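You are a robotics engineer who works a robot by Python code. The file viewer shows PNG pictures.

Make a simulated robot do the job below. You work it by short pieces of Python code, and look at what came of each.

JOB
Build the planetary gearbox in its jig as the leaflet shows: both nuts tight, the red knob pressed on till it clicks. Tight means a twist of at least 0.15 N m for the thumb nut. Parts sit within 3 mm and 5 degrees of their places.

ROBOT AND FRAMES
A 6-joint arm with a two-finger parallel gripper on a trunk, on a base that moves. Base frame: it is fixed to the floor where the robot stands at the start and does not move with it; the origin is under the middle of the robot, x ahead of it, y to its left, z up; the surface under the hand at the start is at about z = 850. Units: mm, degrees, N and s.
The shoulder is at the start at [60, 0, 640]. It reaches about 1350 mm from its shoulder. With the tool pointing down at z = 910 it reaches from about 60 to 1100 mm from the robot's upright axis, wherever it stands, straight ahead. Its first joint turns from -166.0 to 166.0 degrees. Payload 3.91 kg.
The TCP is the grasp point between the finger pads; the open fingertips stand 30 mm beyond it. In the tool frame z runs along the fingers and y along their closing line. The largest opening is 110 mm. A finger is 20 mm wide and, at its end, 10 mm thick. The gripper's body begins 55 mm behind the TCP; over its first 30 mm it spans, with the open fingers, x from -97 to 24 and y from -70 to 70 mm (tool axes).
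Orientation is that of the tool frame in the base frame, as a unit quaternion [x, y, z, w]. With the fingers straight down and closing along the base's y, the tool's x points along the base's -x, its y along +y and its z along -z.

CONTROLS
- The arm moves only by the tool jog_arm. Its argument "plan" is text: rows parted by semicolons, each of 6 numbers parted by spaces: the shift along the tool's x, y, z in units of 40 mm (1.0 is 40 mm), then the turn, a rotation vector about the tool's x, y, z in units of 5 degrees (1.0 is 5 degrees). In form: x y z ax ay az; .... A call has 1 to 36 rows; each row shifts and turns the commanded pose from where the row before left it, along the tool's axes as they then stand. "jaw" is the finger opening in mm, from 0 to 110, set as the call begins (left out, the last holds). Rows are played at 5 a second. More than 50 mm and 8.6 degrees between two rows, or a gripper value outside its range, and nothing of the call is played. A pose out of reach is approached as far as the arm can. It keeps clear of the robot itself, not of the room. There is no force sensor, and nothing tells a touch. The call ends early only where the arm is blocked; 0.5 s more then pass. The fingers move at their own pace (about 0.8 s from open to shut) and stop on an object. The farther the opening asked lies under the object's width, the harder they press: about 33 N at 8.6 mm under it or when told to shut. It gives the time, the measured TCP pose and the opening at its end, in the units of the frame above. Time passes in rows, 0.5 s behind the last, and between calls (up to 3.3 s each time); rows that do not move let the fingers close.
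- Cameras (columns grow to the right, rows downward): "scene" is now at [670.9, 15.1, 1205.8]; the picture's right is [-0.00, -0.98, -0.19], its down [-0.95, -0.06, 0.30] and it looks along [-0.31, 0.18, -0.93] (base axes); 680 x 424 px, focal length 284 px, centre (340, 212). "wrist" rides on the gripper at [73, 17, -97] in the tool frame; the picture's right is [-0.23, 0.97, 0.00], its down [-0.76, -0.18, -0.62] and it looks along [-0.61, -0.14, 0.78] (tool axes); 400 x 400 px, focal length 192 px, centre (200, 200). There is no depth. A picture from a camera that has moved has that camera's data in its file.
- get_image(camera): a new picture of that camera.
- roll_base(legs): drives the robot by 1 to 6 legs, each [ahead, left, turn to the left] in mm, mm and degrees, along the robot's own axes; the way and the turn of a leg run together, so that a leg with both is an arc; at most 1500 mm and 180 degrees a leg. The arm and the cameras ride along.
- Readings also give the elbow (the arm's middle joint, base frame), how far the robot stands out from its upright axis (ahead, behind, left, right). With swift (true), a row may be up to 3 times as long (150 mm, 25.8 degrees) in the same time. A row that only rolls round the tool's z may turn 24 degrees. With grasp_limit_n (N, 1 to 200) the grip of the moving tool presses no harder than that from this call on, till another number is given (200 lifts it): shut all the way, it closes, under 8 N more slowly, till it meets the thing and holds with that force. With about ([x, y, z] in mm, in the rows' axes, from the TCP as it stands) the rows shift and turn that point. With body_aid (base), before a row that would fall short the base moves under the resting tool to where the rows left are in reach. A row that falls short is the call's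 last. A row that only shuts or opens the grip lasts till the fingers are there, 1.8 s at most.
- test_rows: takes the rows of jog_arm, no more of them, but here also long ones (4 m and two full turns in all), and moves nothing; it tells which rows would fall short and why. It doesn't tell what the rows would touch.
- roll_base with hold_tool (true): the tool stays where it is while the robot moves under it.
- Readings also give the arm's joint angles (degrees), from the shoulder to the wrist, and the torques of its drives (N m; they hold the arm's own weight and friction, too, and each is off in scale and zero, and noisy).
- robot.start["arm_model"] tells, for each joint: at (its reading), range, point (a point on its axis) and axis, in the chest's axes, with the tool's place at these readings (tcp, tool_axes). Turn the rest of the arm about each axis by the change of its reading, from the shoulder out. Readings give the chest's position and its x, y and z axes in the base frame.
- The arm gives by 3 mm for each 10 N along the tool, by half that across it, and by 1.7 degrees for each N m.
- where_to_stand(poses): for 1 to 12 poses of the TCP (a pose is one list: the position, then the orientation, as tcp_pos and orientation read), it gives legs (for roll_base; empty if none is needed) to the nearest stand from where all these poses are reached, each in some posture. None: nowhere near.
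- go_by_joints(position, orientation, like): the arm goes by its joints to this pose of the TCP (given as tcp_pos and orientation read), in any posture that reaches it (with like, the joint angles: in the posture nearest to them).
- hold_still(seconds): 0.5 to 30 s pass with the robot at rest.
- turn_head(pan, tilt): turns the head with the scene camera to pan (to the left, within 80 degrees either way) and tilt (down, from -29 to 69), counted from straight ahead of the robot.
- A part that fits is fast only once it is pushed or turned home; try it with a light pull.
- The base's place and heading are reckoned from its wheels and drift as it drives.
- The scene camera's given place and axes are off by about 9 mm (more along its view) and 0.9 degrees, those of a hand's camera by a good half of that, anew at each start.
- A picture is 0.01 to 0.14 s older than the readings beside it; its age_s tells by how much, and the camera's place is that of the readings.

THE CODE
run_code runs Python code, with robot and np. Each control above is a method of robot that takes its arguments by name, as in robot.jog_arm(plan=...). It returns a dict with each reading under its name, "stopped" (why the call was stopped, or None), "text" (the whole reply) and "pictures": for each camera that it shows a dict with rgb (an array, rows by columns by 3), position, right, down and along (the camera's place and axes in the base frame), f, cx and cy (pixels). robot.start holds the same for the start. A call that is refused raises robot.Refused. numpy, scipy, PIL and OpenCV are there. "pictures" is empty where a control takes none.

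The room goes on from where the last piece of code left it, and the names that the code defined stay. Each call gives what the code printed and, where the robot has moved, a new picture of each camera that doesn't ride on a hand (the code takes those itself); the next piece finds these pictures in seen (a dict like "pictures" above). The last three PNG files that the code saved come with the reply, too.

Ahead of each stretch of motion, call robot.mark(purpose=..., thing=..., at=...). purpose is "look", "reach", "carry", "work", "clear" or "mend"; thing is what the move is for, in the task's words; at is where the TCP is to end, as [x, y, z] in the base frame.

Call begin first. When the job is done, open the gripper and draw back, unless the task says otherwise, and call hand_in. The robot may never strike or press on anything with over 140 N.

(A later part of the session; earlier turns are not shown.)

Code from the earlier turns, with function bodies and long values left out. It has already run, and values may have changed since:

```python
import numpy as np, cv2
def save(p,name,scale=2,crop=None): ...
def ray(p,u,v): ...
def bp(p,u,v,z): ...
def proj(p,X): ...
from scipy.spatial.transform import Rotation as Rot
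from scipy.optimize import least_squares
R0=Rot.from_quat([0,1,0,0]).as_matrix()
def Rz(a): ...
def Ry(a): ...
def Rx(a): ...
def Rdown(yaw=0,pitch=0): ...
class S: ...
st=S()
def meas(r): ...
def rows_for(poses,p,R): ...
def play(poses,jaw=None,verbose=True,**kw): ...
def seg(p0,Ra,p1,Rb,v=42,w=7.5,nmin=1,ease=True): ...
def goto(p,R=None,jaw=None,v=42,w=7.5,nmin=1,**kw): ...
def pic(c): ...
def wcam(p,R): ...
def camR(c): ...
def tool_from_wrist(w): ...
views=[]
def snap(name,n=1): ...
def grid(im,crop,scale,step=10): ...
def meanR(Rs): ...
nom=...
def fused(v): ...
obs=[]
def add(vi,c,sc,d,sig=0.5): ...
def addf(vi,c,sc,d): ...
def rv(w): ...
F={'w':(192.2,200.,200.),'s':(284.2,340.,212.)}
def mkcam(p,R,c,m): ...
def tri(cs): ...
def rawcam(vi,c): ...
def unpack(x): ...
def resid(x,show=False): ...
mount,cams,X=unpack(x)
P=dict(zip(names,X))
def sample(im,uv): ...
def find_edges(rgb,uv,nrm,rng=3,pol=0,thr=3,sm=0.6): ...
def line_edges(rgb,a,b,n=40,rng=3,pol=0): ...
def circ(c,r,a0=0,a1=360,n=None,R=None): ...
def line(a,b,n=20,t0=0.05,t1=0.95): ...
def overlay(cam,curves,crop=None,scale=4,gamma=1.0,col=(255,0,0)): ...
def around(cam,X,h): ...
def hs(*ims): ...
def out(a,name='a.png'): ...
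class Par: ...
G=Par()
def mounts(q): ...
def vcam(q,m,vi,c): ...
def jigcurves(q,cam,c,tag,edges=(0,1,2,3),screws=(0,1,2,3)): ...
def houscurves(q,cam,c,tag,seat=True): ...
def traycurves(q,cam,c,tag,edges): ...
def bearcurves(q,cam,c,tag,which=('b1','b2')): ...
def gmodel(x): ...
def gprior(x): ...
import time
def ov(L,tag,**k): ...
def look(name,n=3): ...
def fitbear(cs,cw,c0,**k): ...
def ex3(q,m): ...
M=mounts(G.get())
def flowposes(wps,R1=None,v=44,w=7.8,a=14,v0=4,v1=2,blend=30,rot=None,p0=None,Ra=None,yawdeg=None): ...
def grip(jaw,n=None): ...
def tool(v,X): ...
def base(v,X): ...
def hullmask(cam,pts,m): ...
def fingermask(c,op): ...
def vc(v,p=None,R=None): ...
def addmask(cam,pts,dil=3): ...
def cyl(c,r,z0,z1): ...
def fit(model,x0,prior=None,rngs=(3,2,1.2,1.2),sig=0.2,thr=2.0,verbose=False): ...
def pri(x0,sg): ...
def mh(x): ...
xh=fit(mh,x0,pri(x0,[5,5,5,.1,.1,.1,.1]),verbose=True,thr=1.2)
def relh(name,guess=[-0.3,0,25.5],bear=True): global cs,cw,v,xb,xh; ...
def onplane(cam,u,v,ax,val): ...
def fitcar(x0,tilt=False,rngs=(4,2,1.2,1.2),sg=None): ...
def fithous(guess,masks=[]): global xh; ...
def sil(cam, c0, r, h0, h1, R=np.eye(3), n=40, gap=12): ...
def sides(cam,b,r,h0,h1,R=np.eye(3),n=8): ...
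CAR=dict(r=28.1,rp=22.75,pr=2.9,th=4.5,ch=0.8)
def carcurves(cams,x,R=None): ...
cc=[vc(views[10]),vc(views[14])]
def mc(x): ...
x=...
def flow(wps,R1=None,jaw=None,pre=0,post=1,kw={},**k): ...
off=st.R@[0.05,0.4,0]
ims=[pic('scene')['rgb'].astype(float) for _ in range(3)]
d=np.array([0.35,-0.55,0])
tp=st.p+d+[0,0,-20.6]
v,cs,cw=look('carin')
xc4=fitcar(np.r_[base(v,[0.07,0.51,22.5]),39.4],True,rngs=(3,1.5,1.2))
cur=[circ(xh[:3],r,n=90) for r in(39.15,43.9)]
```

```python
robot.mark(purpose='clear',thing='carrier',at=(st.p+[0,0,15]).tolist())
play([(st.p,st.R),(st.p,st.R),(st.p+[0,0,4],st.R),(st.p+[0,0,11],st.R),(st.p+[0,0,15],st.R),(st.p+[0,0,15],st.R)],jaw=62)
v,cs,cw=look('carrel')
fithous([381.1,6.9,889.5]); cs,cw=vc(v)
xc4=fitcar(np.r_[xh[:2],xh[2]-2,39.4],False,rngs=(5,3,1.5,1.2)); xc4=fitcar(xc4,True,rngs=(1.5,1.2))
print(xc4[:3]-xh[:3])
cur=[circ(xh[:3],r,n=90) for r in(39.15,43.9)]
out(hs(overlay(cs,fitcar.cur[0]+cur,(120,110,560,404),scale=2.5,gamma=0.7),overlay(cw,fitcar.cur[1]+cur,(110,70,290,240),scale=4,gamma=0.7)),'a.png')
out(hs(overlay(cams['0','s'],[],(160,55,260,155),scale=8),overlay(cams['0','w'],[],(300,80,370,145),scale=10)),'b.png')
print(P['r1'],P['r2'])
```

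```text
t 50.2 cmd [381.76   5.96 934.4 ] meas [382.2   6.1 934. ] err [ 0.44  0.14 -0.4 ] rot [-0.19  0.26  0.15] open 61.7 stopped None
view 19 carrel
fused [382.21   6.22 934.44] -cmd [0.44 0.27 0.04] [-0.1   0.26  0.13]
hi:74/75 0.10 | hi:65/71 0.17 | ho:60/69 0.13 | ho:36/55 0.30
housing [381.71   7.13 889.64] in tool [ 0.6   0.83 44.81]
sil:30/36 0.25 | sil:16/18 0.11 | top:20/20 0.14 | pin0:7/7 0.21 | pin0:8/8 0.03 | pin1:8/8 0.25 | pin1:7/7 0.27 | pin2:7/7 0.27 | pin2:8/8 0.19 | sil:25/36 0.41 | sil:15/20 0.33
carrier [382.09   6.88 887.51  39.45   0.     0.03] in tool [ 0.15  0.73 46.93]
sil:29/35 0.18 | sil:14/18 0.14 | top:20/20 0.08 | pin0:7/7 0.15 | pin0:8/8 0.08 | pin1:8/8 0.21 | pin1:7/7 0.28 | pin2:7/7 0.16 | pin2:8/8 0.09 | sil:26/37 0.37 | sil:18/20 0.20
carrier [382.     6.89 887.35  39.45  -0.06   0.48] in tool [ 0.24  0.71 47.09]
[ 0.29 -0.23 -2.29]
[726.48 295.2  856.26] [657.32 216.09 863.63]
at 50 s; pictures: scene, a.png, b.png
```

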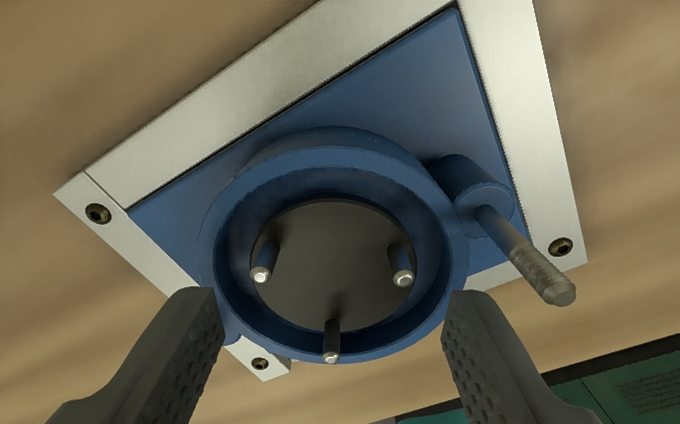

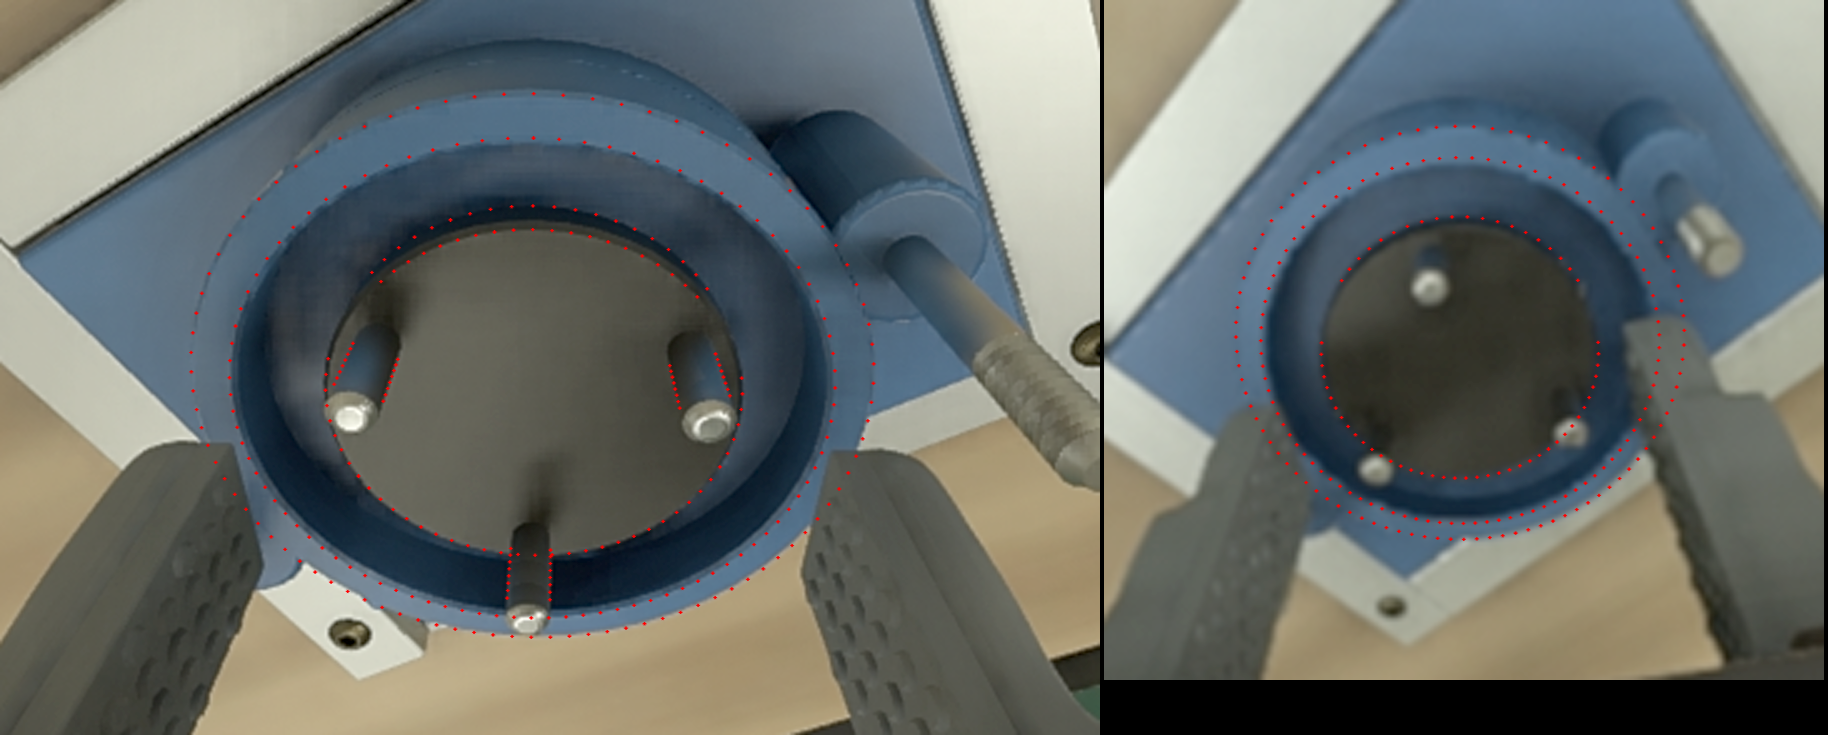

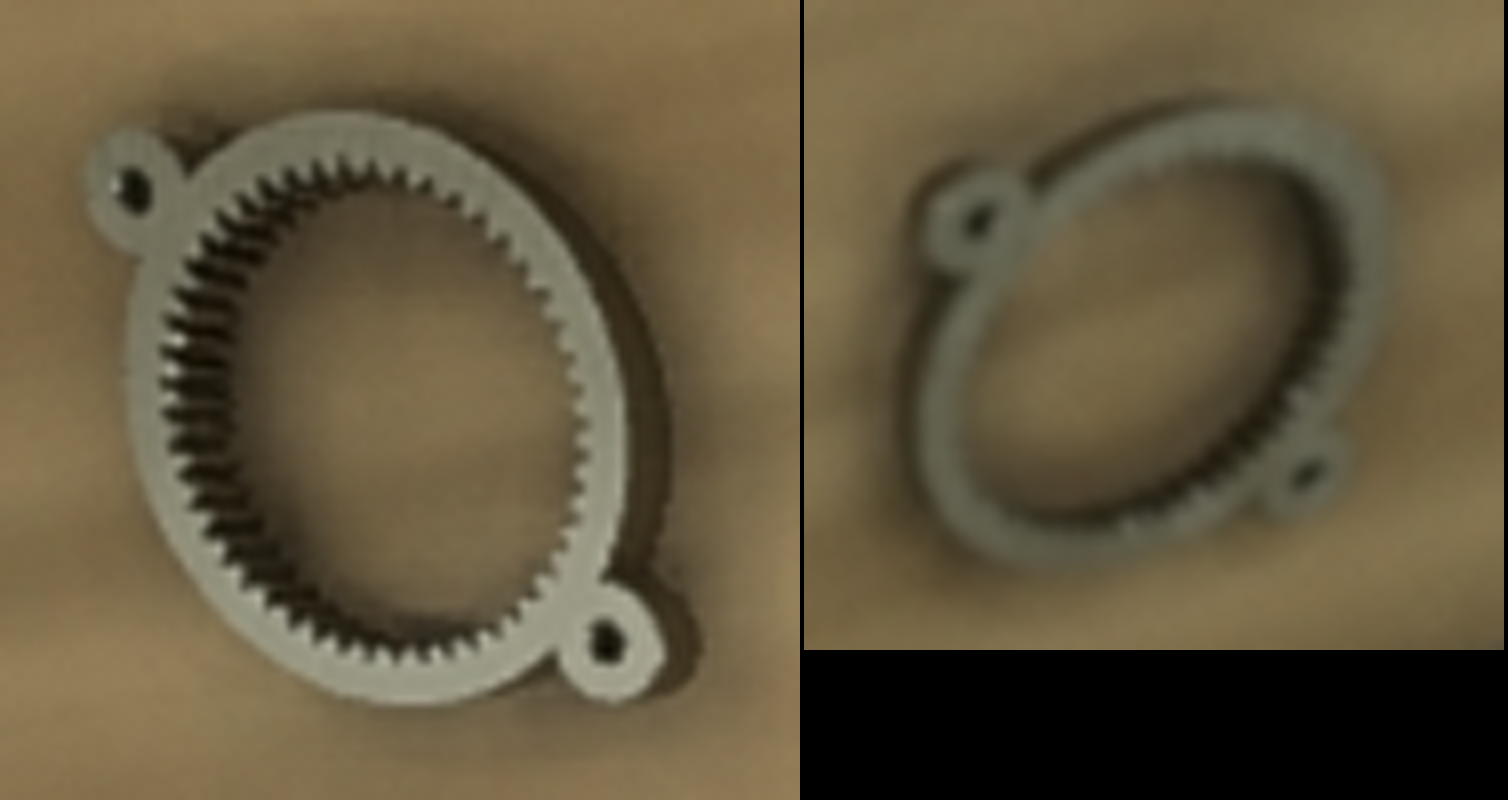

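```python
c0=cams['0','s']; print('far edge',bp(c0,0,75,850),bp(c0,115,37,850),bp(c0,228,0,850))
c0w=cams['0','w']; print(bp(c0w,190,206,850),bp(c0w,399,136,850))
for z in(860,864,868): print(z,bp(c0,160+132/8,55+190/8,z),bp(c0,160+606/8,55+641/8,z),bp(c0w,300+(1307-804)/10,80+47.3,z),bp(c0w,300+(979-804)/10,80+22.1,z))
```

```text
far edge [738.6  596.89 850.  ] [778.46 381.75 850.  ] [808.81 216.21 850.  ]
[864.08 -96.99 850.  ] [776.   409.33 850.  ]
860 [725.65 292.25 860.  ] [657.64 218.1  860.  ] [725.14 292.29 860.  ] [657.63 218.1  860.  ]
864 [725.06 289.02 864.  ] [657.83 215.73 864.  ] [723.18 289.58 864.  ] [656.33 216.11 864.  ]
868 [724.47 285.79 868.  ] [658.03 213.36 868.  ] [721.22 286.88 868.  ] [655.02 214.13 868.  ]
at 50 s; pictures: none, as the robot has not moved
```

```python
tp=np.array([665,246,945.])
robot.mark(purpose='reach',thing='ring gear',at=[691,254,884])
r=flow([[st.p[0]+5,st.p[1]+5,985],[620,215,985],tp],Rdown(-86),jaw=108,blend=[35,40],rot=(40,30),post=0)
print(r['stands out'],r['joint angles'])
v,cs,cw=look('ring')
cur=[circ([691,254,864],44)]
out(overlay(cs,cur,scale=2.5,gamma=0.8),'a.png'); out(overlay(cw,cur,(0,0,400,280),scale=4,gamma=0.8),'b.png')
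```

```text
t 54.1 cmd [665. 246. 945.] meas [664.5 245.  945.1] err [-0.5 -1.   0.1] rot [-0.4  -0.1  -0.19] open 108.1 stopped None
[735.0, 305.0, 348.0, 305.0] [-22.3, 5.7, 0.0, 96.6, -0.3, 77.5, 108.5]
view 20 ring
fused [665.23 245.64 945.89] -cmd [ 0.23 -0.36  0.89] [-0.26 -0.11 -0.14]
at 54 s; pictures: scene, a.png, b.png
```

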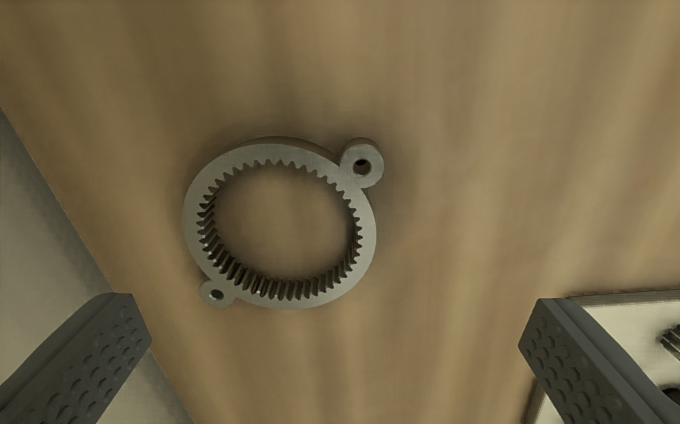

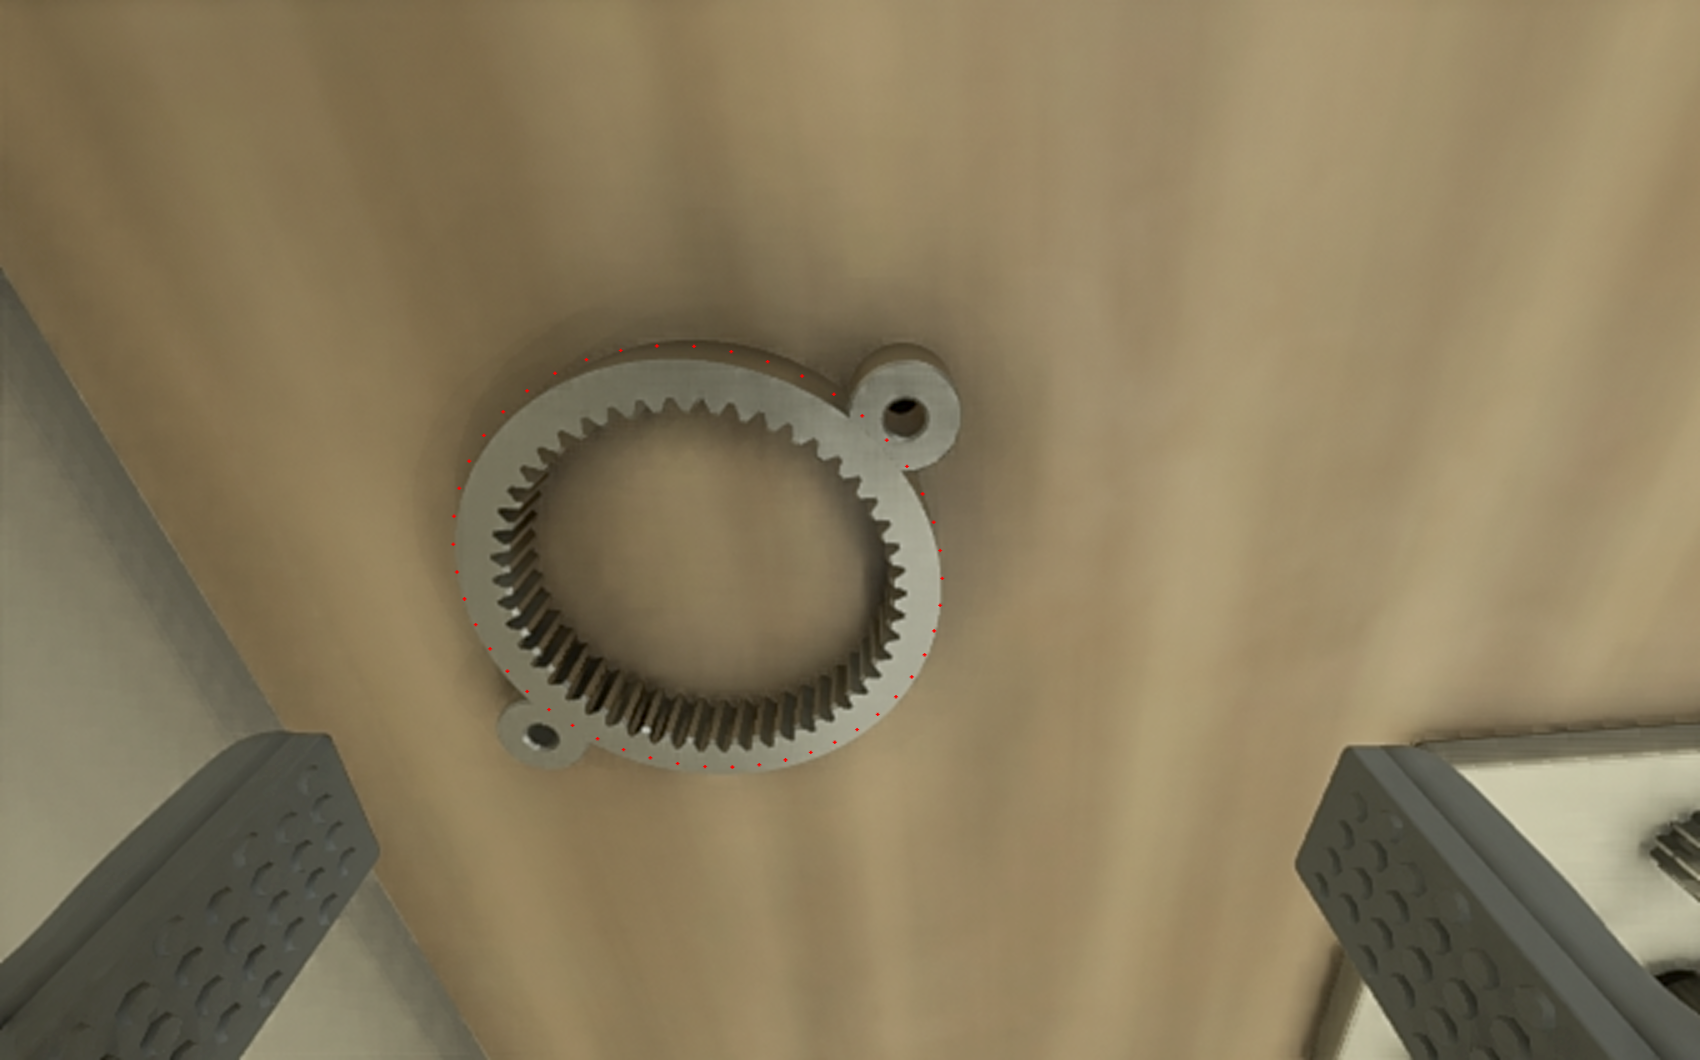

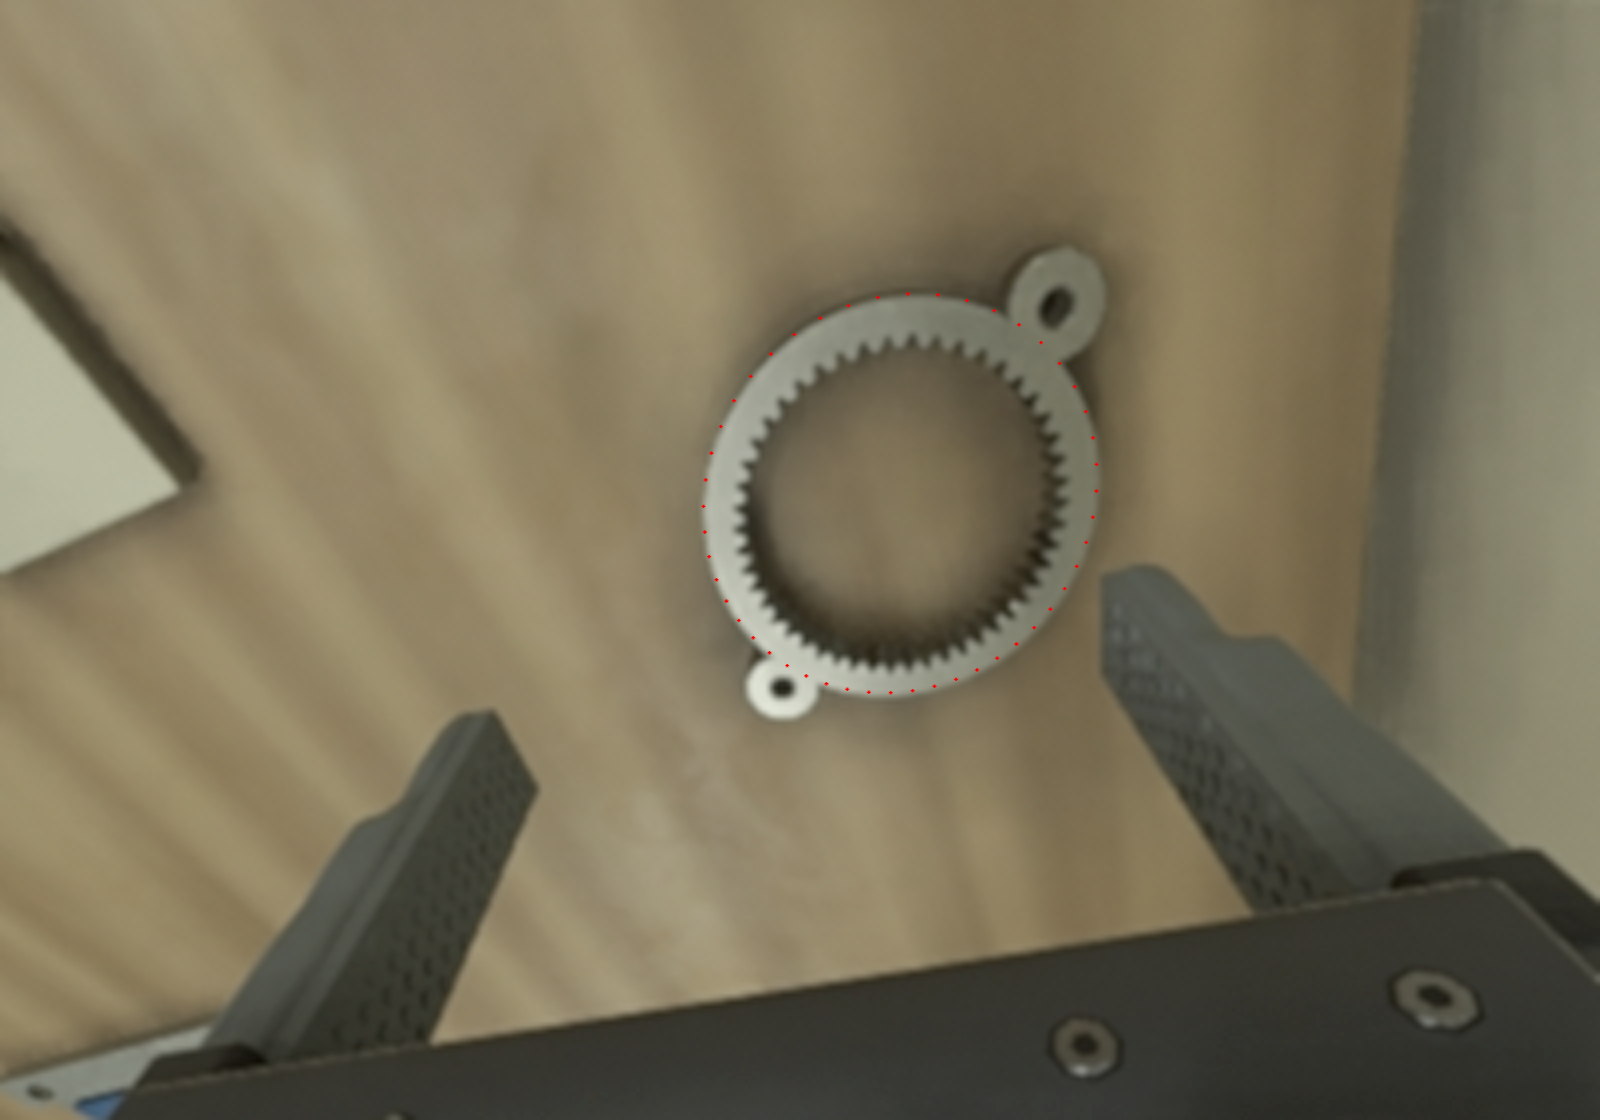

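```python
RING=dict(r=44,L=50.2,lr=9.8,hr=3.5,h=15)
def ringcurves(cams,c0,R,D=RING,bottom=True):
    c0=np.array(c0); L=[]
    for cam in cams:
        for a in(14,194): L.append((cam,circ(c0,D['r'],a,a+152,36,R),0,'o'))
        for k in(0,1):
            b=c0+R@Rz(180*k)@[D['L'],0,0]
            L.append((cam,circ(b,D['lr'],180*k-100,180*k+100,16,R),0,'lug%d'%k)); L.append((cam,circ(b,D['hr'],n=16,R=R),0,'hole%d'%k))
    return L
def mr(x):
    RING.update(r=x[4],L=x[5],lr=x[6],hr=x[7]); return ringcurves((cs,cw),x[:3],Rz(x[3]))
print(tri([(cs,905/2.5,416/2.5),(cw,782/4,688/4)]),tri([(cs,541/2.5,736/2.5),(cw,1056/4,308/4)]))
a_=tri([(cs,905/2.5,416/2.5),(cw,782/4,688/4)]);b_=tri([(cs,541/2.5,736/2.5),(cw,1056/4,308/4)])
xr=fit(mr,[*(a_+b_)/2,np.degrees(np.arctan2(*(b_-a_)[1::-1])),44,50,9.5,3.6],rngs=(2.5,1.5,1.2),verbose=True); mr(xr); print(xr)
d=cs['position']-xr[:3]; a=np.degrees(np.arctan2(d[1],d[0]))
hh=fit(lambda x:[(cs,circ(xr[:3]-[0,0,x[0]],xr[4],a-10,a+30,20),0,'b')],[15],rngs=(3,1.5),verbose=True); print('height',hh)
cur=[c[1] for c in mr(xr)][:6]+[circ(xr[:3]-[0,0,hh[0]],xr[4],a-30,a+30,20)]
out(hs(overlay(cs,cur,(170,120,400,320),scale=4.5),overlay(cw,cur,(165,50,290,190),scale=6)),'a.png')
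```

```text
[657.59 217.89 866.2 ] [724.11 290.84 865.55]
o:29/36 0.15 | o:2/5 0.91 | lug0:4/8 0.45 | hole0:4/6 0.14 | lug1:13/16 0.35 | hole1:7/10 0.24 | o:36/36 0.10 | o:36/36 0.14 | lug0:10/15 0.16 | hole0:10/16 0.29 | lug1:16/16 0.08 | hole1:16/16 0.14
[691.02 254.3  866.46  47.57  43.55  49.14   9.01   3.08]
b:14/20 0.27
height [11.22]
at 54 s; pictures: a.png
```

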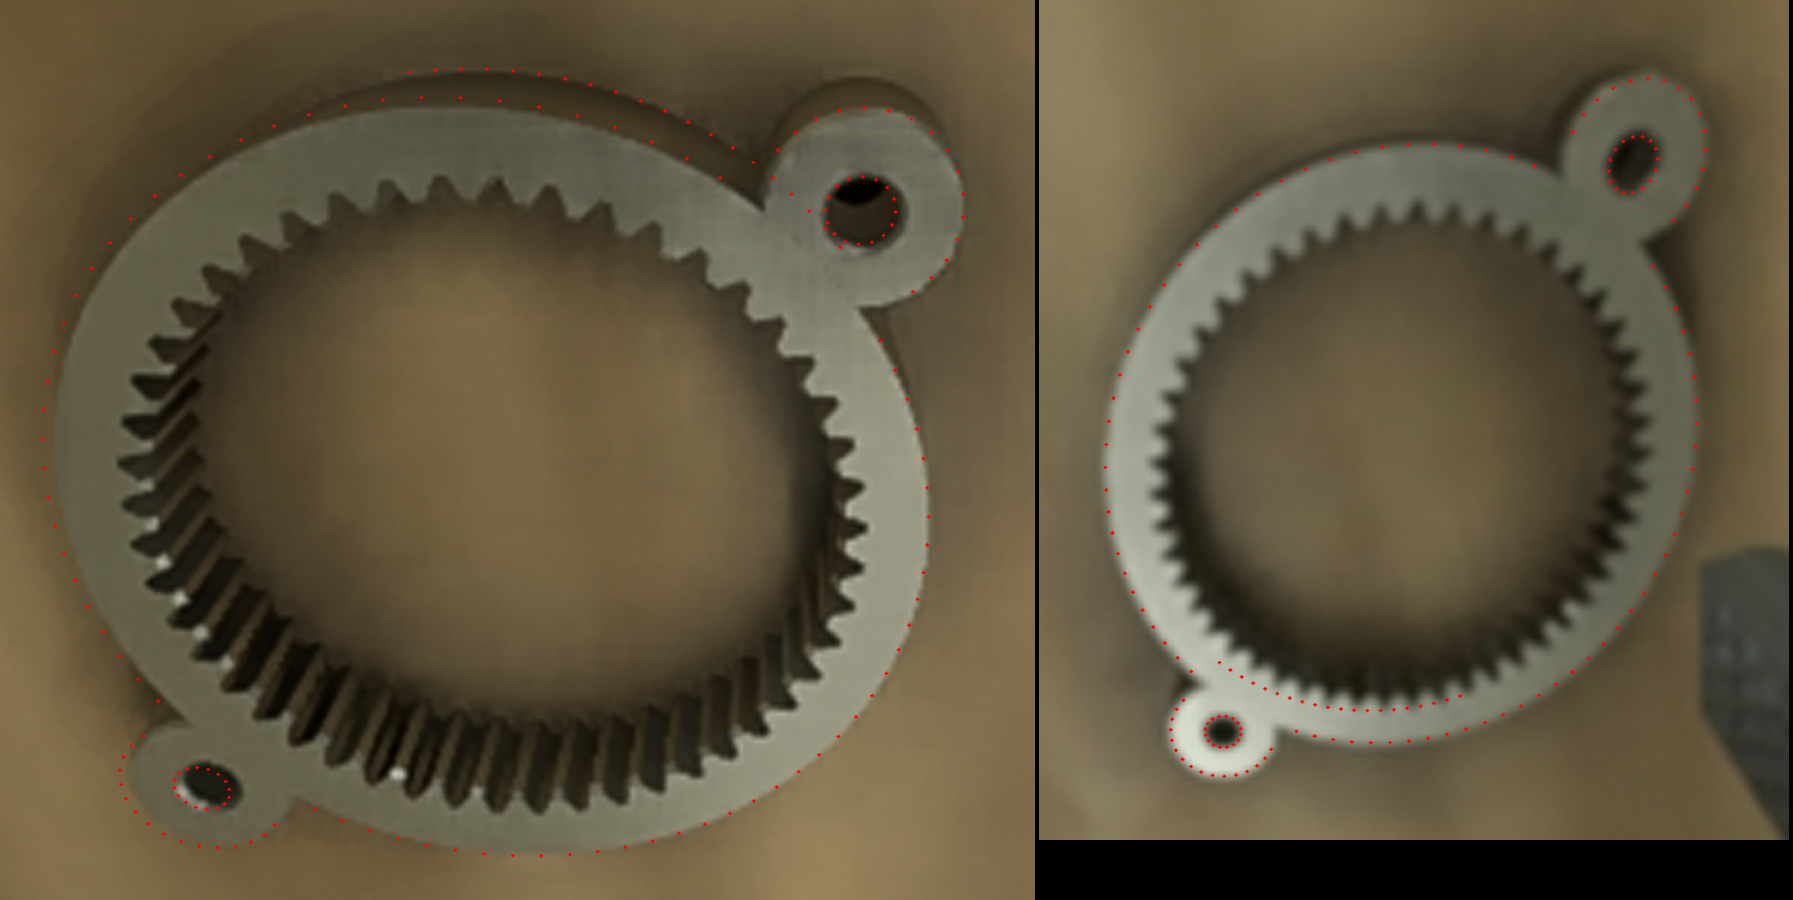

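```python
for i,w in enumerate(views):
    print(i,w['name'],w['r']['head pan, tilt'],w['R'].T@(w['s']['position']-w['p']),Rot.from_matrix(nom['s'][1].T@w['R'].T@camR(w['s'])).as_rotvec(degrees=True),w['s'].get('age_s'),w['w'].get('age_s'))
s_=pic('scene'); print(s_['position'],s_['age_s'])
out(hs(overlay(dict(cs,rgb=s_['rgb']),[],(90,270,170,360),scale=6,gamma=.7),overlay(dict(cs,rgb=views[0]['s']['rgb']),[],(90,270,170,360),scale=6,gamma=.7)),'a.png')
```

```text
0 leaf [0.1, 27.9] [-58.95   0.17 -27.27] [-0.01  0.01 -0.04] 0.112 0.133
1 jig [0.1, 27.9] [-58.95   0.49 -27.09] [ 0.03 -0.02  0.01] 0.114 0.135
2 tray [0.1, 27.9] [-58.26   0.14 -27.32] [-0.02  0.    0.03] 0.129 0.116
3 b1 [0.1, 27.9] [-58.88   0.09 -27.55] [-0.05 -0.    0.02] 0.128 0.116
4 b1pre [0.1, 27.9] [-58.8    0.15 -27.03] [-0.04  0.02  0.04] 0.111 0.132
5 b1held [0.1, 27.9] [-58.1    0.02 -27.55] [ 0.01 -0.04 -0.01] 0.11 0.131
6 b1over [0.1, 27.9] [-59.13   0.34 -27.6 ] [ 0.02 -0.01  0.02] 0.125 0.112
7 b1in [0.1, 27.9] [-58.86   0.52 -27.64] [-0.   -0.01  0.03] 0.108 0.129
8 b1push [0.1, 27.9] [-58.98   0.15 -27.57] [-0.02 -0.03  0.01] 0.107 0.128
9 b1rel [0.1, 27.9] [-58.36   0.16 -27.39] [-0.01 -0.04 -0.  ] 0.123 0.111
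10 car [0.1, 27.9] [-58.5   -0.01 -27.59] [-0.01  0.    0.05] 0.121 0.109
11 carheld [0.1, 27.9] [-58.75  -0.52 -27.53] [ 0.02 -0.07  0.08] 0.12 0.108
12 carover [0.1, 27.9] [-58.48   0.35 -27.45] [-0.02  0.01  0.04] 0.118 0.105
13 search [0.1, 27.9] [-58.88  -0.03 -26.97] [-0.03 -0.05  0.02] 0.132 0.12
14 car2 [0.1, 27.9] [-59.09  -0.02 -27.23] [-0.02 -0.01  0.  ] 0.115 0.136
15 carheld2 [0.1, 27.9] [-58.53  -0.52 -27.59] [-0.03 -0.03  0.03] 0.13 0.118
16 carlift [0.1, 27.9] [-59.18  -0.06 -27.59] [0.01 0.06 0.01] 0.13 0.118
17 carover2 [0.1, 27.9] [-58.73   0.13 -27.05] [ 0.02 -0.05  0.03] 0.111 0.132
18 carin [0.1, 27.9] [-58.69  -0.34 -27.22] [ 0.01 -0.07  0.02] 0.11 0.131
19 carrel [0.1, 27.9] [-57.94  -0.48 -28.07] [ 0.01 -0.06  0.06] 0.126 0.114
20 ring [0.1, 27.9] [-58.59  -0.02 -27.84] [-0.08 -0.05  0.02] 0.107 0.128
[669.1 187.3 974. ] 0.107
at 54 s; pictures: a.png
```

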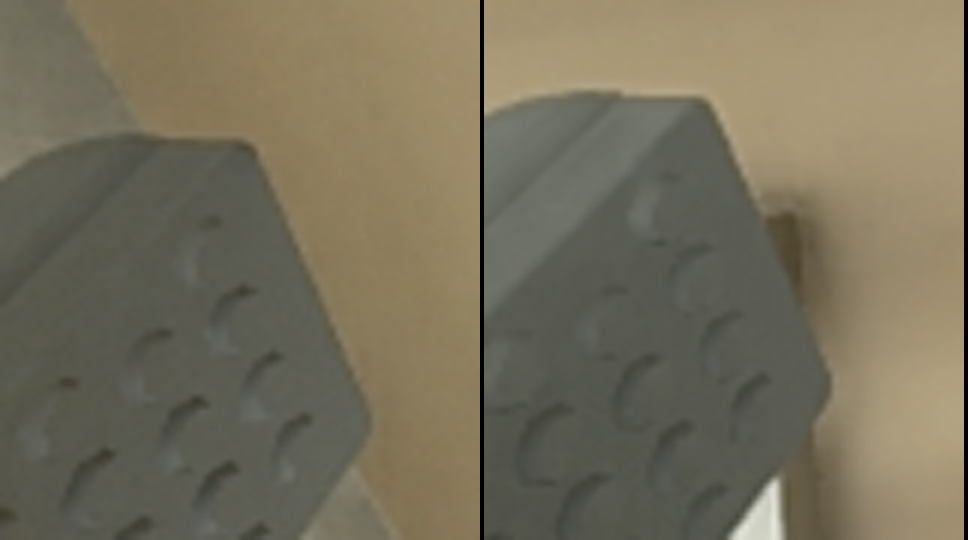

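```python
nom['s']=(np.mean([w['R'].T@(w['s']['position']-w['p']) for w in views],0),meanR([w['R'].T@camR(w['s']) for w in views]))
dt=M['s'][0]-nom['s'][0]; dR=M['s'][1]@nom['s'][1].T
print(dt,Rot.from_matrix(dR).as_rotvec(degrees=True),Rot.from_matrix(nom['s'][1].T@M['s'][1]).as_rotvec(degrees=True))
def smount(R,hyp):
    Q=R.T@R0
    t=nom['s'][0]+(Q@dt if 't' in hyp else dt); C=(Q@dR@Q.T if 'r' in hyp else dR)@nom['s'][1]
    return t,C,M['s'][2]
fq=G.get()['fing']
tests={20:{(-1,1):(329/2.5,734/2.5),(1,1):(381/2.5,853/2.5),(-1,-1):(1347/2.5,746/2.5),(1,-1):(1294/2.5,866/2.5)},
 13:{(-1,1):(493/2.5,719/2.5),(1,1):(531/2.5,838/2.5),(-1,-1):(1171/2.5,727/2.5),(1,-1):(1136/2.5,847/2.5)},
 0:{(-1,1):(126,286.5),(1,1):(148.5,334),(-1,-1):(544,291),(1,-1):(522,339.5)}}
for hyp in('','t','r','tr'):
    for vi,d in tests.items():
        w=views[vi]; cam=mkcam(np.zeros(3),np.eye(3),'s',smount(w['R'],hyp))
        print(hyp,vi,np.array([proj(cam,[sx*(10+fq[0]),sy*(w['open']/2+fq[1]),30+fq[2]])-uv for (sx,sy),uv in d.items()]).ravel())
```

```text
[-3.42 -1.96 -0.72] [-0.58 -0.56 -0.34] [ 0.56 -0.35 -0.57]
 20 [-2.57 -8.57 -2.29 -7.5   2.11 -8.46  2.32 -7.87]
 13 [ 2.59 -1.73  1.3  -0.67  0.58 -1.72  1.   -1.11]
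 0 [-0.12 -1.51 -1.22 -0.34  0.13 -1.03  0.81 -0.93]
t 20 [ 15.44 -11.85  14.03 -10.1   23.66 -11.74  21.49 -10.45]
t 13 [ 7.62 -0.36  5.78  0.44  4.93 -0.35  4.93  0.  ]
t 0 [-5.81  3.39 -5.81  5.19  5.48  4.06  5.09  4.77]
r 20 [ -1.34 -14.42  -0.55 -13.98   1.32 -14.26   1.04 -14.3 ]
r 13 [ 3.5  -3.17  2.19 -2.27  1.19 -2.67  1.45 -2.17]
r 0 [ 2.32 -0.63  1.35  0.3   2.54 -1.85  3.35 -1.52]
tr 20 [ 16.53 -17.67  15.59 -16.53  22.83 -17.5   20.09 -16.83]
tr 13 [ 8.51 -1.8   6.65 -1.15  5.53 -1.29  5.38 -1.05]
tr 0 [-3.3   4.28 -3.19  5.83  7.97  3.22  7.69  4.18]
at 54 s; pictures: none, as the robot has not moved
```

```python
def fingoff(w,mnt=None):
    cam=mkcam(np.zeros(3),np.eye(3),'s',mnt or M['s']); cam['rgb']=w['s']['rgb']; y=w['open']/2+fq[1]; o=[]
    for s in(1,-1):
        for ln,rg in((line([-9.45,s*(y+0.7),30.05],[-9.45,s*(y+3.0),30.05],6),11),(line([-8,s*y,30.05],[6,s*y,30.05],10),7)):
            pts,tan=ln; uv=proj(cam,pts); d=proj(cam,pts+0.01*tan)-uv; d/=np.linalg.norm(d,axis=1)[:,None]; nr=np.stack([d[:,1],-d[:,0]],1)
            e,ok,_=find_edges(cam['rgb'],uv,nr,rg,0,2); k=np.argmax(np.abs(nr[0])); o.append(np.median(((e-uv)*nr).sum(1)[ok])/nr[0,k] if ok.any() else np.nan)
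    return np.array(o)
for i,w in enumerate(views):
    print(i,'%-9s'%w['name'],w['open'],'dvL duL dvR duR',fingoff(w),w['p'].round(),'yaw %.1f'%Rot.from_matrix(w['R']@R0.T).as_euler('ZYX',degrees=True)[0],w['r']['joint angles'])
```

```text
0 leaf      109.8 dvL duL dvR duR [ 1.16  1.13  1.03 -0.95] [ 484. -255. 1065.] yaw -0.2 [39.9, -19.3, 0.0, 112.2, 25.1, 61.1, -47.1]
1 jig       60.2 dvL duL dvR duR [-0.78  0.23 -0.79 -0.28] [ 384.  -20. 1022.] yaw -0.2 [3.5, -26.7, 0.0, 117.7, -0.1, 88.8, -3.3]
2 tray      43.9 dvL duL dvR duR [-0.66 -0.15 -0.49 -0.02] [ 416.  391. 1006.] yaw -0.2 [-47.8, -6.7, 0.0, 103.8, -0.1, 82.7, 48.1]
3 b1        35.9 dvL duL dvR duR [-0.46 -0.11 -0.48 -0.12] [444. 409. 913.] yaw -0.2 [-46.9, -2.4, 0.0, 109.3, -0.1, 73.1, 47.2]
4 b1pre     35.9 dvL duL dvR duR [-0.77  0.26 -5.03 -0.33] [441. 409. 893.] yaw -0.2 [-47.1, -2.2, 0.0, 111.2, -0.1, 70.9, 47.4]
5 b1held    20.6 dvL duL dvR duR [ 0.01  3.23  0.06 -1.76] [441. 408. 893.] yaw -0.2 [-47.0, -2.3, 0.0, 111.3, 0.2, 70.9, 47.1]
6 b1over    20.6 dvL duL dvR duR [-0.86 -0.17 -0.86 -5.09] [381.   7. 919.] yaw -0.2 [-1.2, -26.8, 0.0, 128.4, 0.0, 78.1, 1.4]
7 b1in      20.6 dvL duL dvR duR [-0.73  2.37 -0.72 -4.54] [381.   6. 911.] yaw -0.2 [-1.2, -26.7, 0.0, 129.2, 0.0, 77.2, 1.4]
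8 b1push    20.6 dvL duL dvR duR [-0.76  2.9  -3.23 -4.31] [381.   6. 910.] yaw -0.2 [-1.1, -26.6, 0.0, 129.3, 0.0, 77.2, 1.3]
9 b1rel     27.0 dvL duL dvR duR [-0.84  0.24 -0.47 -0.45] [382.   7. 919.] yaw -0.2 [-1.2, -26.7, 0.0, 128.4, 0.0, 78.2, 1.4]
10 car       56.0 dvL duL dvR duR [ 1.07 -1.86  1.31 -1.39] [460. 484. 940.] yaw -19.5 [-50.7, 3.4, 0.0, 100.0, -0.4, 76.6, 70.3]
11 carheld   43.9 dvL duL dvR duR [0.98 0.69 1.4  0.96] [459. 484. 921.] yaw -19.4 [-50.6, 3.7, 0.0, 101.7, -0.2, 74.5, 70.2]
12 carover   0.9 dvL duL dvR duR [ 0.92 -0.89  1.3  -2.95] [389.   3. 955.] yaw -19.5 [-0.6, -26.2, 0.0, 124.3, 0.0, 81.8, 20.2]
13 search    70.0 dvL duL dvR duR [ 1.3  -1.08  1.12 -1.02] [ 440.  429. 1031.] yaw -19.5 [-48.6, -2.4, 0.0, 96.9, -0.1, 85.5, 68.2]
14 car2      68.0 dvL duL dvR duR [ 1.21 -1.42  1.22 -1.66] [450. 487. 927.] yaw -19.5 [-51.4, 3.3, 0.0, 101.5, -0.1, 75.2, 71.0]
15 carheld2  54.9 dvL duL dvR duR [ 1.13 -0.85  1.31 -1.29] [451. 487. 908.] yaw -19.5 [-51.3, 3.6, 0.0, 103.1, 0.0, 73.4, 70.9]
16 carlift   54.9 dvL duL dvR duR [ 1.15 -1.44  1.33 -1.23] [450. 487. 919.] yaw -19.6 [-51.4, 3.4, 0.0, 102.1, -0.1, 74.5, 70.9]
17 carover2  54.9 dvL duL dvR duR [ 1.2  -1.59  1.27 -1.27] [381.   7. 941.] yaw -19.5 [-1.4, -26.9, 0.0, 126.3, -0.2, 80.8, 21.0]
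18 carin     54.9 dvL duL dvR duR [ 0.83 -2.25  1.03 -0.01] [381.   7. 921.] yaw -19.5 [-1.2, -26.7, 0.0, 128.2, -0.1, 78.6, 20.8]
19 carrel    61.7 dvL duL dvR duR [ 1.16 -2.09  1.17 -1.07] [382.   6. 934.] yaw -19.5 [-1.2, -26.8, 0.0, 126.8, -0.1, 80.2, 20.7]
20 ring      108.1 dvL duL dvR duR [ 8.17 -0.56  8.19  0.64] [665. 246. 946.] yaw -86.1 [-22.3, 5.7, 0.0, 96.6, -0.3, 77.5, 108.5]
at 54 s; pictures: none, as the robot has not moved
```

```python
ref=views[1]['w']['rgb'][...,1].astype(np.float32)
for i in(0,2,12,20):
    im=views[i]['w']['rgb'][...,1].astype(np.float32); o=[]
    for (a,b,c_,d) in((235,265,340,375),(275,300,80,112),(360,398,115,220)):
        A=ref[a:b,c_:d];B=im[a:b,c_:d]; W=np.eye(2,3,dtype=np.float32)
        try: cv2.findTransformECC(A,B,W,cv2.MOTION_TRANSLATION); o.append(W[:,2].round(2))
        except Exception as e: o.append(None)
    print(i,o)
q=G.get()
H=Par()
for c in 'ws':
    H.add(c,np.r_[nom[c][1].T@(M[c][0]-nom[c][0]),Rot.from_matrix(nom[c][1].T@M[c][1]).as_rotvec(degrees=True),0],[4,4,4,.6,.6,.6,.15],0)
H.add('sb',[0,0,0,0,0,0],[3,3,3,.5,.5,.5],0)
H.add('fing',q['fing'],[1,0.7,0.2],0)
for n in('jig','hous','cover','tray','b1','b2','g1','g2','g3','gr','n1','n2','nr'): H.add(n,q[n])
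for n in ['l1','l2','l7','l8','l9','l10','l3']: H.add('P'+n,q['P'+n])
H.add('ring',[691.0,254.3,865.5,47.6,43.6,49.6,9.3,3.5,3.1]); H.add('bh',[381.1,6.5,881])
use=[0,1,2,3,4,6,9,10,12,13,14,17,19,20]
for vi in use:
    H.add('v%d'%vi,q.get('v%d'%vi,np.zeros(6)),[.7]*3+[.08]*3,0); H.add('o%d'%vi,[0],0.1,0)
def mnt(q,c,R):
    d=q[c]; t=nom[c][0]+nom[c][1]@d[:3]; C=nom[c][1]@rv(d[3:6])
    if c=='s': b=q['sb']; t=t+R.T@b[:3]; C=rv(R.T@b[3:])@C
    return t,C,F[c][0]*(1+d[6]/100)
_masks={}
def vcams(q,vi):
    w=views[vi]; d=q.get('v%d'%vi,np.zeros(6)); p=w['p']+d[:3]; R=rv(d[3:])@w['R']; o=[]
    for c in 'sw':
        cam=mkcam(p,R,c,mnt(q,c,R)); cam['rgb']=w[c]['rgb']
        if (vi,c) not in _masks: _masks[vi,c]=fingermask(c,w['open'])
        cam['mask']=_masks[vi,c]; o.append(cam)
    return o[0],o[1],p,R
def vmodel(q,vi):
    s_,w_,p,R=vcams(q,vi); L=[]; f=q['fing']; y=views[vi]['open']/2+f[1]+q['o%d'%vi][0]; a=10+f[0]; z=30+f[2]
    T=lambda X:p+R@np.array(X)
    if vi not in(6,):
        for sg in(1,-1):
            L.append((s_,line(T([-a,sg*(y+0.8),z]),T([-a,sg*(y+3),z]),5),0,'!sft'))
            if vi not in(12,17): L.append((s_,line(T([-8,sg*y,z]),T([5,sg*y,z]),8),0,'!sfp'))
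            L.append((w_,line(T([a,sg*(y+1),z]),T([a,sg*(y+3),z]),2),0,'!wft'))
        if vi not in(12,17): L.append((w_,line(T([7,-y,z]),T([-5,-y,z]),6),0,'!wfp'))
        if views[vi]['open']>100: L.append((w_,line(T([7,y,z]),T([-5,y,z]),6),0,'!wfp'))
    for cam,c in((s_,'s'),(w_,'w')):
        k=int(c=='w')
        if vi in(1,6,9,12,17,19):
            L+=jigcurves(q,cam,c,c,edges=(0,1,2,3) if vi==1 else ())
            h=q['hous']; rr=h[7:10] if c=='w' else h[[3,4,6]]
            if vi!=17: L+=[(cam,circ(h[:3],rr[0],a0,a0+130,14),0,c+'ho') for a0 in(-55,125)]+[(cam,circ(h[:3],rr[1],n=40),0,c+'hi')]
            else: L+=[(cam,circ(h[:3],rr[1],-100+180*k,60+180*k,20),0,c+'hi')]
            if vi in(9,12): L+=[(cam,circ(q['bh'],r,n=16),0,c+'bh') for r in q['b1'][3+2*k:5+2*k]]
        if vi in(2,3,4,10,13,14):
            L+=bearcurves(q,cam,c,c,('b1','b2') if vi<10 else('b2',))
            for n in('g1','g2','g3'): L.append((cam,circ(q[n],q['gr'][k],n=12),0,c+n))
            for n in('n1','n2'): L.append((cam,circ(q[n],q['nr'][k],n=12),0,c+n))
            if vi in(2,13): L+=traycurves(q,cam,c,c,[(0,.03,.7),(3,.03,.97),(2,.03,.3),(2,.7,.97)] if c=='s' else [(0,.03,.25),(3,.3,.97),(2,.03,.8),(1,.1,.4)])
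        if vi==20:
            r=q['ring']; L+=[(a_,b_,c_,c+d_) for a_,b_,c_,d_ in ringcurves([cam],r[:3],Rz(r[3]),dict(r=r[4],L=r[5],lr=r[6],hr=r[7+k]))]
        cv=q['cover']
        if (vi,c) in((0,'s'),(1,'s'),(1,'w')): L+=[(cam,circ([cv[0],cv[1],cv[4]],r,n=16),0,c+'boss') for r in cv[5:7]]
    pts=[(proj({'s':s_,'w':w_}[c],q['P'+n])-[u,v_])/0.5 for v0,c,n,u,v_,sg in obs if v0==vi and 'P'+n in q]
    return L,(np.concatenate(pts) if pts else np.zeros(0))
class Spy(dict):
    def __init__(s,d): super().__init__(d); s.used=set()
    def __getitem__(s,k): s.used.add(k); return super().__getitem__(k)
    def get(s,k,d=None): s.used.add(k); return super().get(k,d)
def gba(H,use,rngs,sig=0.25,its=2,show=False):
    x=np.array(H.x); mu=np.array(H.mu); sg=np.array(H.sg)
    for rg in rngs:
        E={};dep={}
        for vi in use:
            sp=Spy(H.get(x)); L,_=vmodel(sp,vi); dep[vi]=np.concatenate([np.arange(len(x))[H.idx[n]] for n in sp.used if n in H.idx]); E[vi]=[]
            for cam,(pts,tan),pol,nm in L:
                uv=proj(cam,pts); d=proj(cam,pts+0.01*tan)-uv; d/=np.linalg.norm(d,axis=1)[:,None]; nr=np.stack([d[:,1],-d[:,0]],1)
                e,ok,_=find_edges(cam['rgb'],np.nan_to_num(np.clip(uv,-50,800)),nr,rg,pol,2.0); ok&=(pts-cam['position'])@cam['along']>10
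                if not nm.startswith('!'):
                    Hh,W=cam['mask'].shape; ok&=~cam['mask'][np.clip(uv[:,1].astype(int),0,Hh-1),np.clip(uv[:,0].astype(int),0,W-1)]
                E[vi].append((e,nr,ok))
        def res(x,vi):
            L,ex=vmodel(H.get(x),vi); return np.concatenate([((proj(cam,pts[ok])-e[ok])*nr[ok]).sum(1)/sig for (cam,(pts,tan),pol,nm),(e,nr,ok) in zip(L,E[vi]) if ok.any()]+[ex])
        JJ={}
        for vi in use:
            r=res(x,vi); J=np.zeros((len(r),len(dep[vi])))
            for j,i in enumerate(dep[vi]):
                x2=x.copy(); x2[i]+=1e-3; J[:,j]=(res(x2,vi)-r)/1e-3
            JJ[vi]=(r,J)
        dx=np.zeros(len(x))
        for it in range(12):
            A=np.diag(1/sg**2); b=-(x-mu)/sg**2
            for vi in use:
                r,J=JJ[vi]; rr=r+J@dx[dep[vi]]; w=1/(1+rr**2/(2*(rg/1.2)**2)); A[np.ix_(dep[vi],dep[vi])]+=J.T@(J*w[:,None]); b[dep[vi]]-=J.T@(w*r)
            dx=np.linalg.solve(A,b)
        x=x+dx
    H.x=list(x); H.sd=H.get(np.sqrt(np.diag(np.linalg.inv(A))))
    for vi in use:
        L,ex=vmodel(H.get(x),vi); D={}
        for (cam,(pts,tan),pol,nm),(e,nr,ok) in zip(L,E[vi]): D.setdefault(nm,[]).extend(((proj(cam,pts[ok])-e[ok])*nr[ok]).sum(1))
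        al=np.concatenate(list(D.values())); print(vi,len(al),'%.2f'%np.median(np.abs(al)),H.get()['v%d'%vi],' '.join('%s %.2f'%(k,np.median(np.abs(d))) for k,d in D.items() if len(d)>3 and np.median(np.abs(d))>0.3))
# start value for the base-fixed offset from the fingertips
def fr(b):
    r=[]
    for vi,d in tests.items():
        w=views[vi]; t=M['s'][0]+(w['R'].T-R0.T)@b; cam=mkcam(np.zeros(3),np.eye(3),'s',(t,M['s'][1],M['s'][2]))
        r+=list(np.array([proj(cam,[sx*(10+fq[0]),sy*(w['open']/2+fq[1]),30+fq[2]])-uv for (sx,sy),uv in d.items()]).ravel())
    return np.array(r)
so=least_squares(fr,[0,0,0]); print(so.x,so.fun)
H.add('sb',np.r_[so.x,0,0,0],[3,3,3,.5,.5,.5],0); d=H.get()['s'].copy(); d[:3]-=nom['s'][1].T@R0.T@so.x; H.add('s',d,[4,4,4,.6,.6,.6,.15],0)
t0=time.time(); gba(H,use,(4,2.5)); print(time.time()-t0)
```

```text
0 [array([ 0. , -0.4], dtype=float32), None, array([ 0.  , -0.13], dtype=float32)]
2 [array([-0.19, -0.07], dtype=float32), array([ 0.05, -0.05], dtype=float32), array([0.03, 0.05], dtype=float32)]
12 [array([-0.17, -0.18], dtype=float32), array([ 0.25, -0.27], dtype=float32), array([0.  , 0.06], dtype=float32)]
20 [array([ -3.75, -10.51], dtype=float32), array([-0.17, -0.01], dtype=float32), array([0.04, 0.17], dtype=float32)]
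[-1.32 -1.55  1.1 ] [ 1.31 -0.7   0.89 -1.14 -0.78 -0.6   0.04 -1.52  1.76 -0.04  0.51  0.69 -1.21 -0.03 -0.57  0.25  2.39 -0.44  0.82  0.11 -2.27 -0.   -1.12 -0.52]
0 73 0.09 [ 0.05  0.41 -0.15  0.01 -0.01 -0.01] 
1 400 0.20 [ 0.44  0.5  -0.67 -0.12  0.01  0.03] sje2 0.35 ssc1 0.42 sho 0.50 shi 0.30 wsc1 0.30 wboss 0.60
2 369 0.13 [-0.87  0.52 -0.46 -0.07  0.03  0.02] wb1 1.14 wb2 0.32
3 253 0.20 [ 0.37 -0.6   0.49 -0.04  0.03 -0.03] wb2 0.31
4 209 0.25 [ 0.15 -0.1  -0.31  0.01 -0.09  0.01] sb1 0.50 wb2 0.46 wg3 0.35
6 162 0.28 [ 0.27 -0.27  0.26 -0.   -0.03  0.02] ssc0 0.35 ssc1 0.32 ssc2 0.34 ssc3 0.34 sho 0.60 shi 0.96 who 0.41
9 254 0.29 [-0.08 -0.03 -0.24 -0.01  0.06  0.05] ssc0 0.42 ssc1 0.35 sho 0.83 shi 0.53 sbh 0.49 who 0.33
10 153 0.13 [-0.39 -0.06  0.08  0.08 -0.05 -0.02] sb2 0.48
12 238 0.20 [-0.04 -0.11  0.34 -0.06  0.03 -0.01] shi 0.68
13 308 0.14 [ 0.19  0.22 -1.24  0.01  0.03 -0.01] sb2 1.30
14 131 0.12 [ 0.56  0.02  1.43 -0.13  0.01  0.  ] sb2 0.61
17 118 0.24 [ 0.01 -0.34  0.13 -0.02 -0.09 -0.03] !wft 0.30 shi 0.44
19 222 0.22 [-0.65 -0.16  0.32 -0.04 -0.06 -0.04] !wft 0.32 !wfp 0.48 ssc0 0.31 sho 0.44 shi 0.91 wsc3 0.36 who 0.39
20 314 0.16 [-0.   -0.   -0.    0.14 -0.08  0.  ] slug0 0.35 slug1 0.43 shole1 0.49
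5.602280139923096
at 54 s; pictures: none, as the robot has not moved
```

```python
gba(H,use,(1.5,1.2,1.2)); q=H.get()
for n in q:
    if n[0] not in 'voP': print(n,q[n],H.sd[n] if n in('s','w','sb','fing') else '')
```

```text
0 74 0.08 [ 0.08  0.42 -0.24  0.01 -0.01 -0.01] 
1 389 0.19 [ 0.32  0.42 -0.72 -0.08 -0.05  0.02] sje2 0.40 ssc1 0.37 sho 0.41 wsc1 0.33 wboss 0.35
2 374 0.11 [-0.87  0.47 -0.4  -0.06  0.03  0.02] 
3 247 0.17 [ 0.33 -0.62  0.41 -0.04  0.   -0.02] 
4 207 0.22 [ 0.16 -0.12 -0.43 -0.   -0.08 -0.  ] sb1 0.36 wb2 0.40 wg3 0.35
6 148 0.20 [ 0.31 -0.19  0.32  0.01 -0.01  0.02] ssc1 0.32 who 0.41
9 236 0.21 [-0.05 -0.02 -0.27  0.03  0.04  0.04] ssc1 0.38 sho 0.32 who 0.32
10 152 0.12 [-0.39  0.04 -0.07  0.04 -0.04 -0.04] 
12 237 0.17 [-0.09 -0.11  0.32 -0.04 -0.01 -0.01] sho 0.30 shi 0.39
13 312 0.11 [ 0.14  0.2  -1.18  0.    0.01  0.01] 
14 133 0.09 [ 0.63  0.03  1.67 -0.04  0.14  0.03] 
17 115 0.22 [ 0.01 -0.47  0.2   0.03 -0.11 -0.04] !wft 0.35
19 213 0.16 [-0.58 -0.04  0.39 -0.04 -0.04 -0.02] !wft 0.36 !wfp 0.50 sho 0.35 who 0.32
20 299 0.11 [-0.   -0.   -0.    0.13 -0.05  0.  ] 
w [ 1.01 -0.41  5.32  0.28  0.01  0.41 -0.05] [0.06 0.17 0.3  0.04 0.02 0.03 0.06]
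s [ 0.28 -4.35 -0.95  0.55 -0.35 -0.57 -0.04] [0.07 0.13 0.23 0.04 0.04 0.02 0.05]
sb [-1.68 -1.74  1.61  0.04 -0.05 -0.03] [0.05 0.05 0.05 0.03 0.02 0.02]
fing [-0.73  0.81 -0.01] [0.07 0.07 0.2 ]
jig [381.48   6.41 859.8   10.4   70.1   89.94  54.78  80.71   4.96   4.58] 
hous [381.51   6.5  889.53  43.72  38.29 878.88  11.83  43.51  38.19  11.69] 
cover [ 448.67 -180.19  855.81   42.88  865.72   15.38   11.7 ] 
tray [366.58 258.31 859.1   10.44 168.92 258.48] 
b1 [441.19 408.17 867.02   9.42   5.94   9.04   6.28] 
b2 [386.22 413.35 866.96] 
g1 [495.66 355.68 874.16] 
g2 [419.49 293.22 873.93] 
g3 [388.81 356.97 873.99] 
gr [2.99 2.56] 
n1 [483.92 399.98 874.32] 
n2 [441.62 355.88 874.02] 
nr [3.18 2.59] 
ring [691.13 253.44 864.49  47.55  43.82  49.71   8.92   3.68   3.15] 
bh [381.33   6.31 882.15]
at 54 s; pictures: none, as the robot has not moved
```

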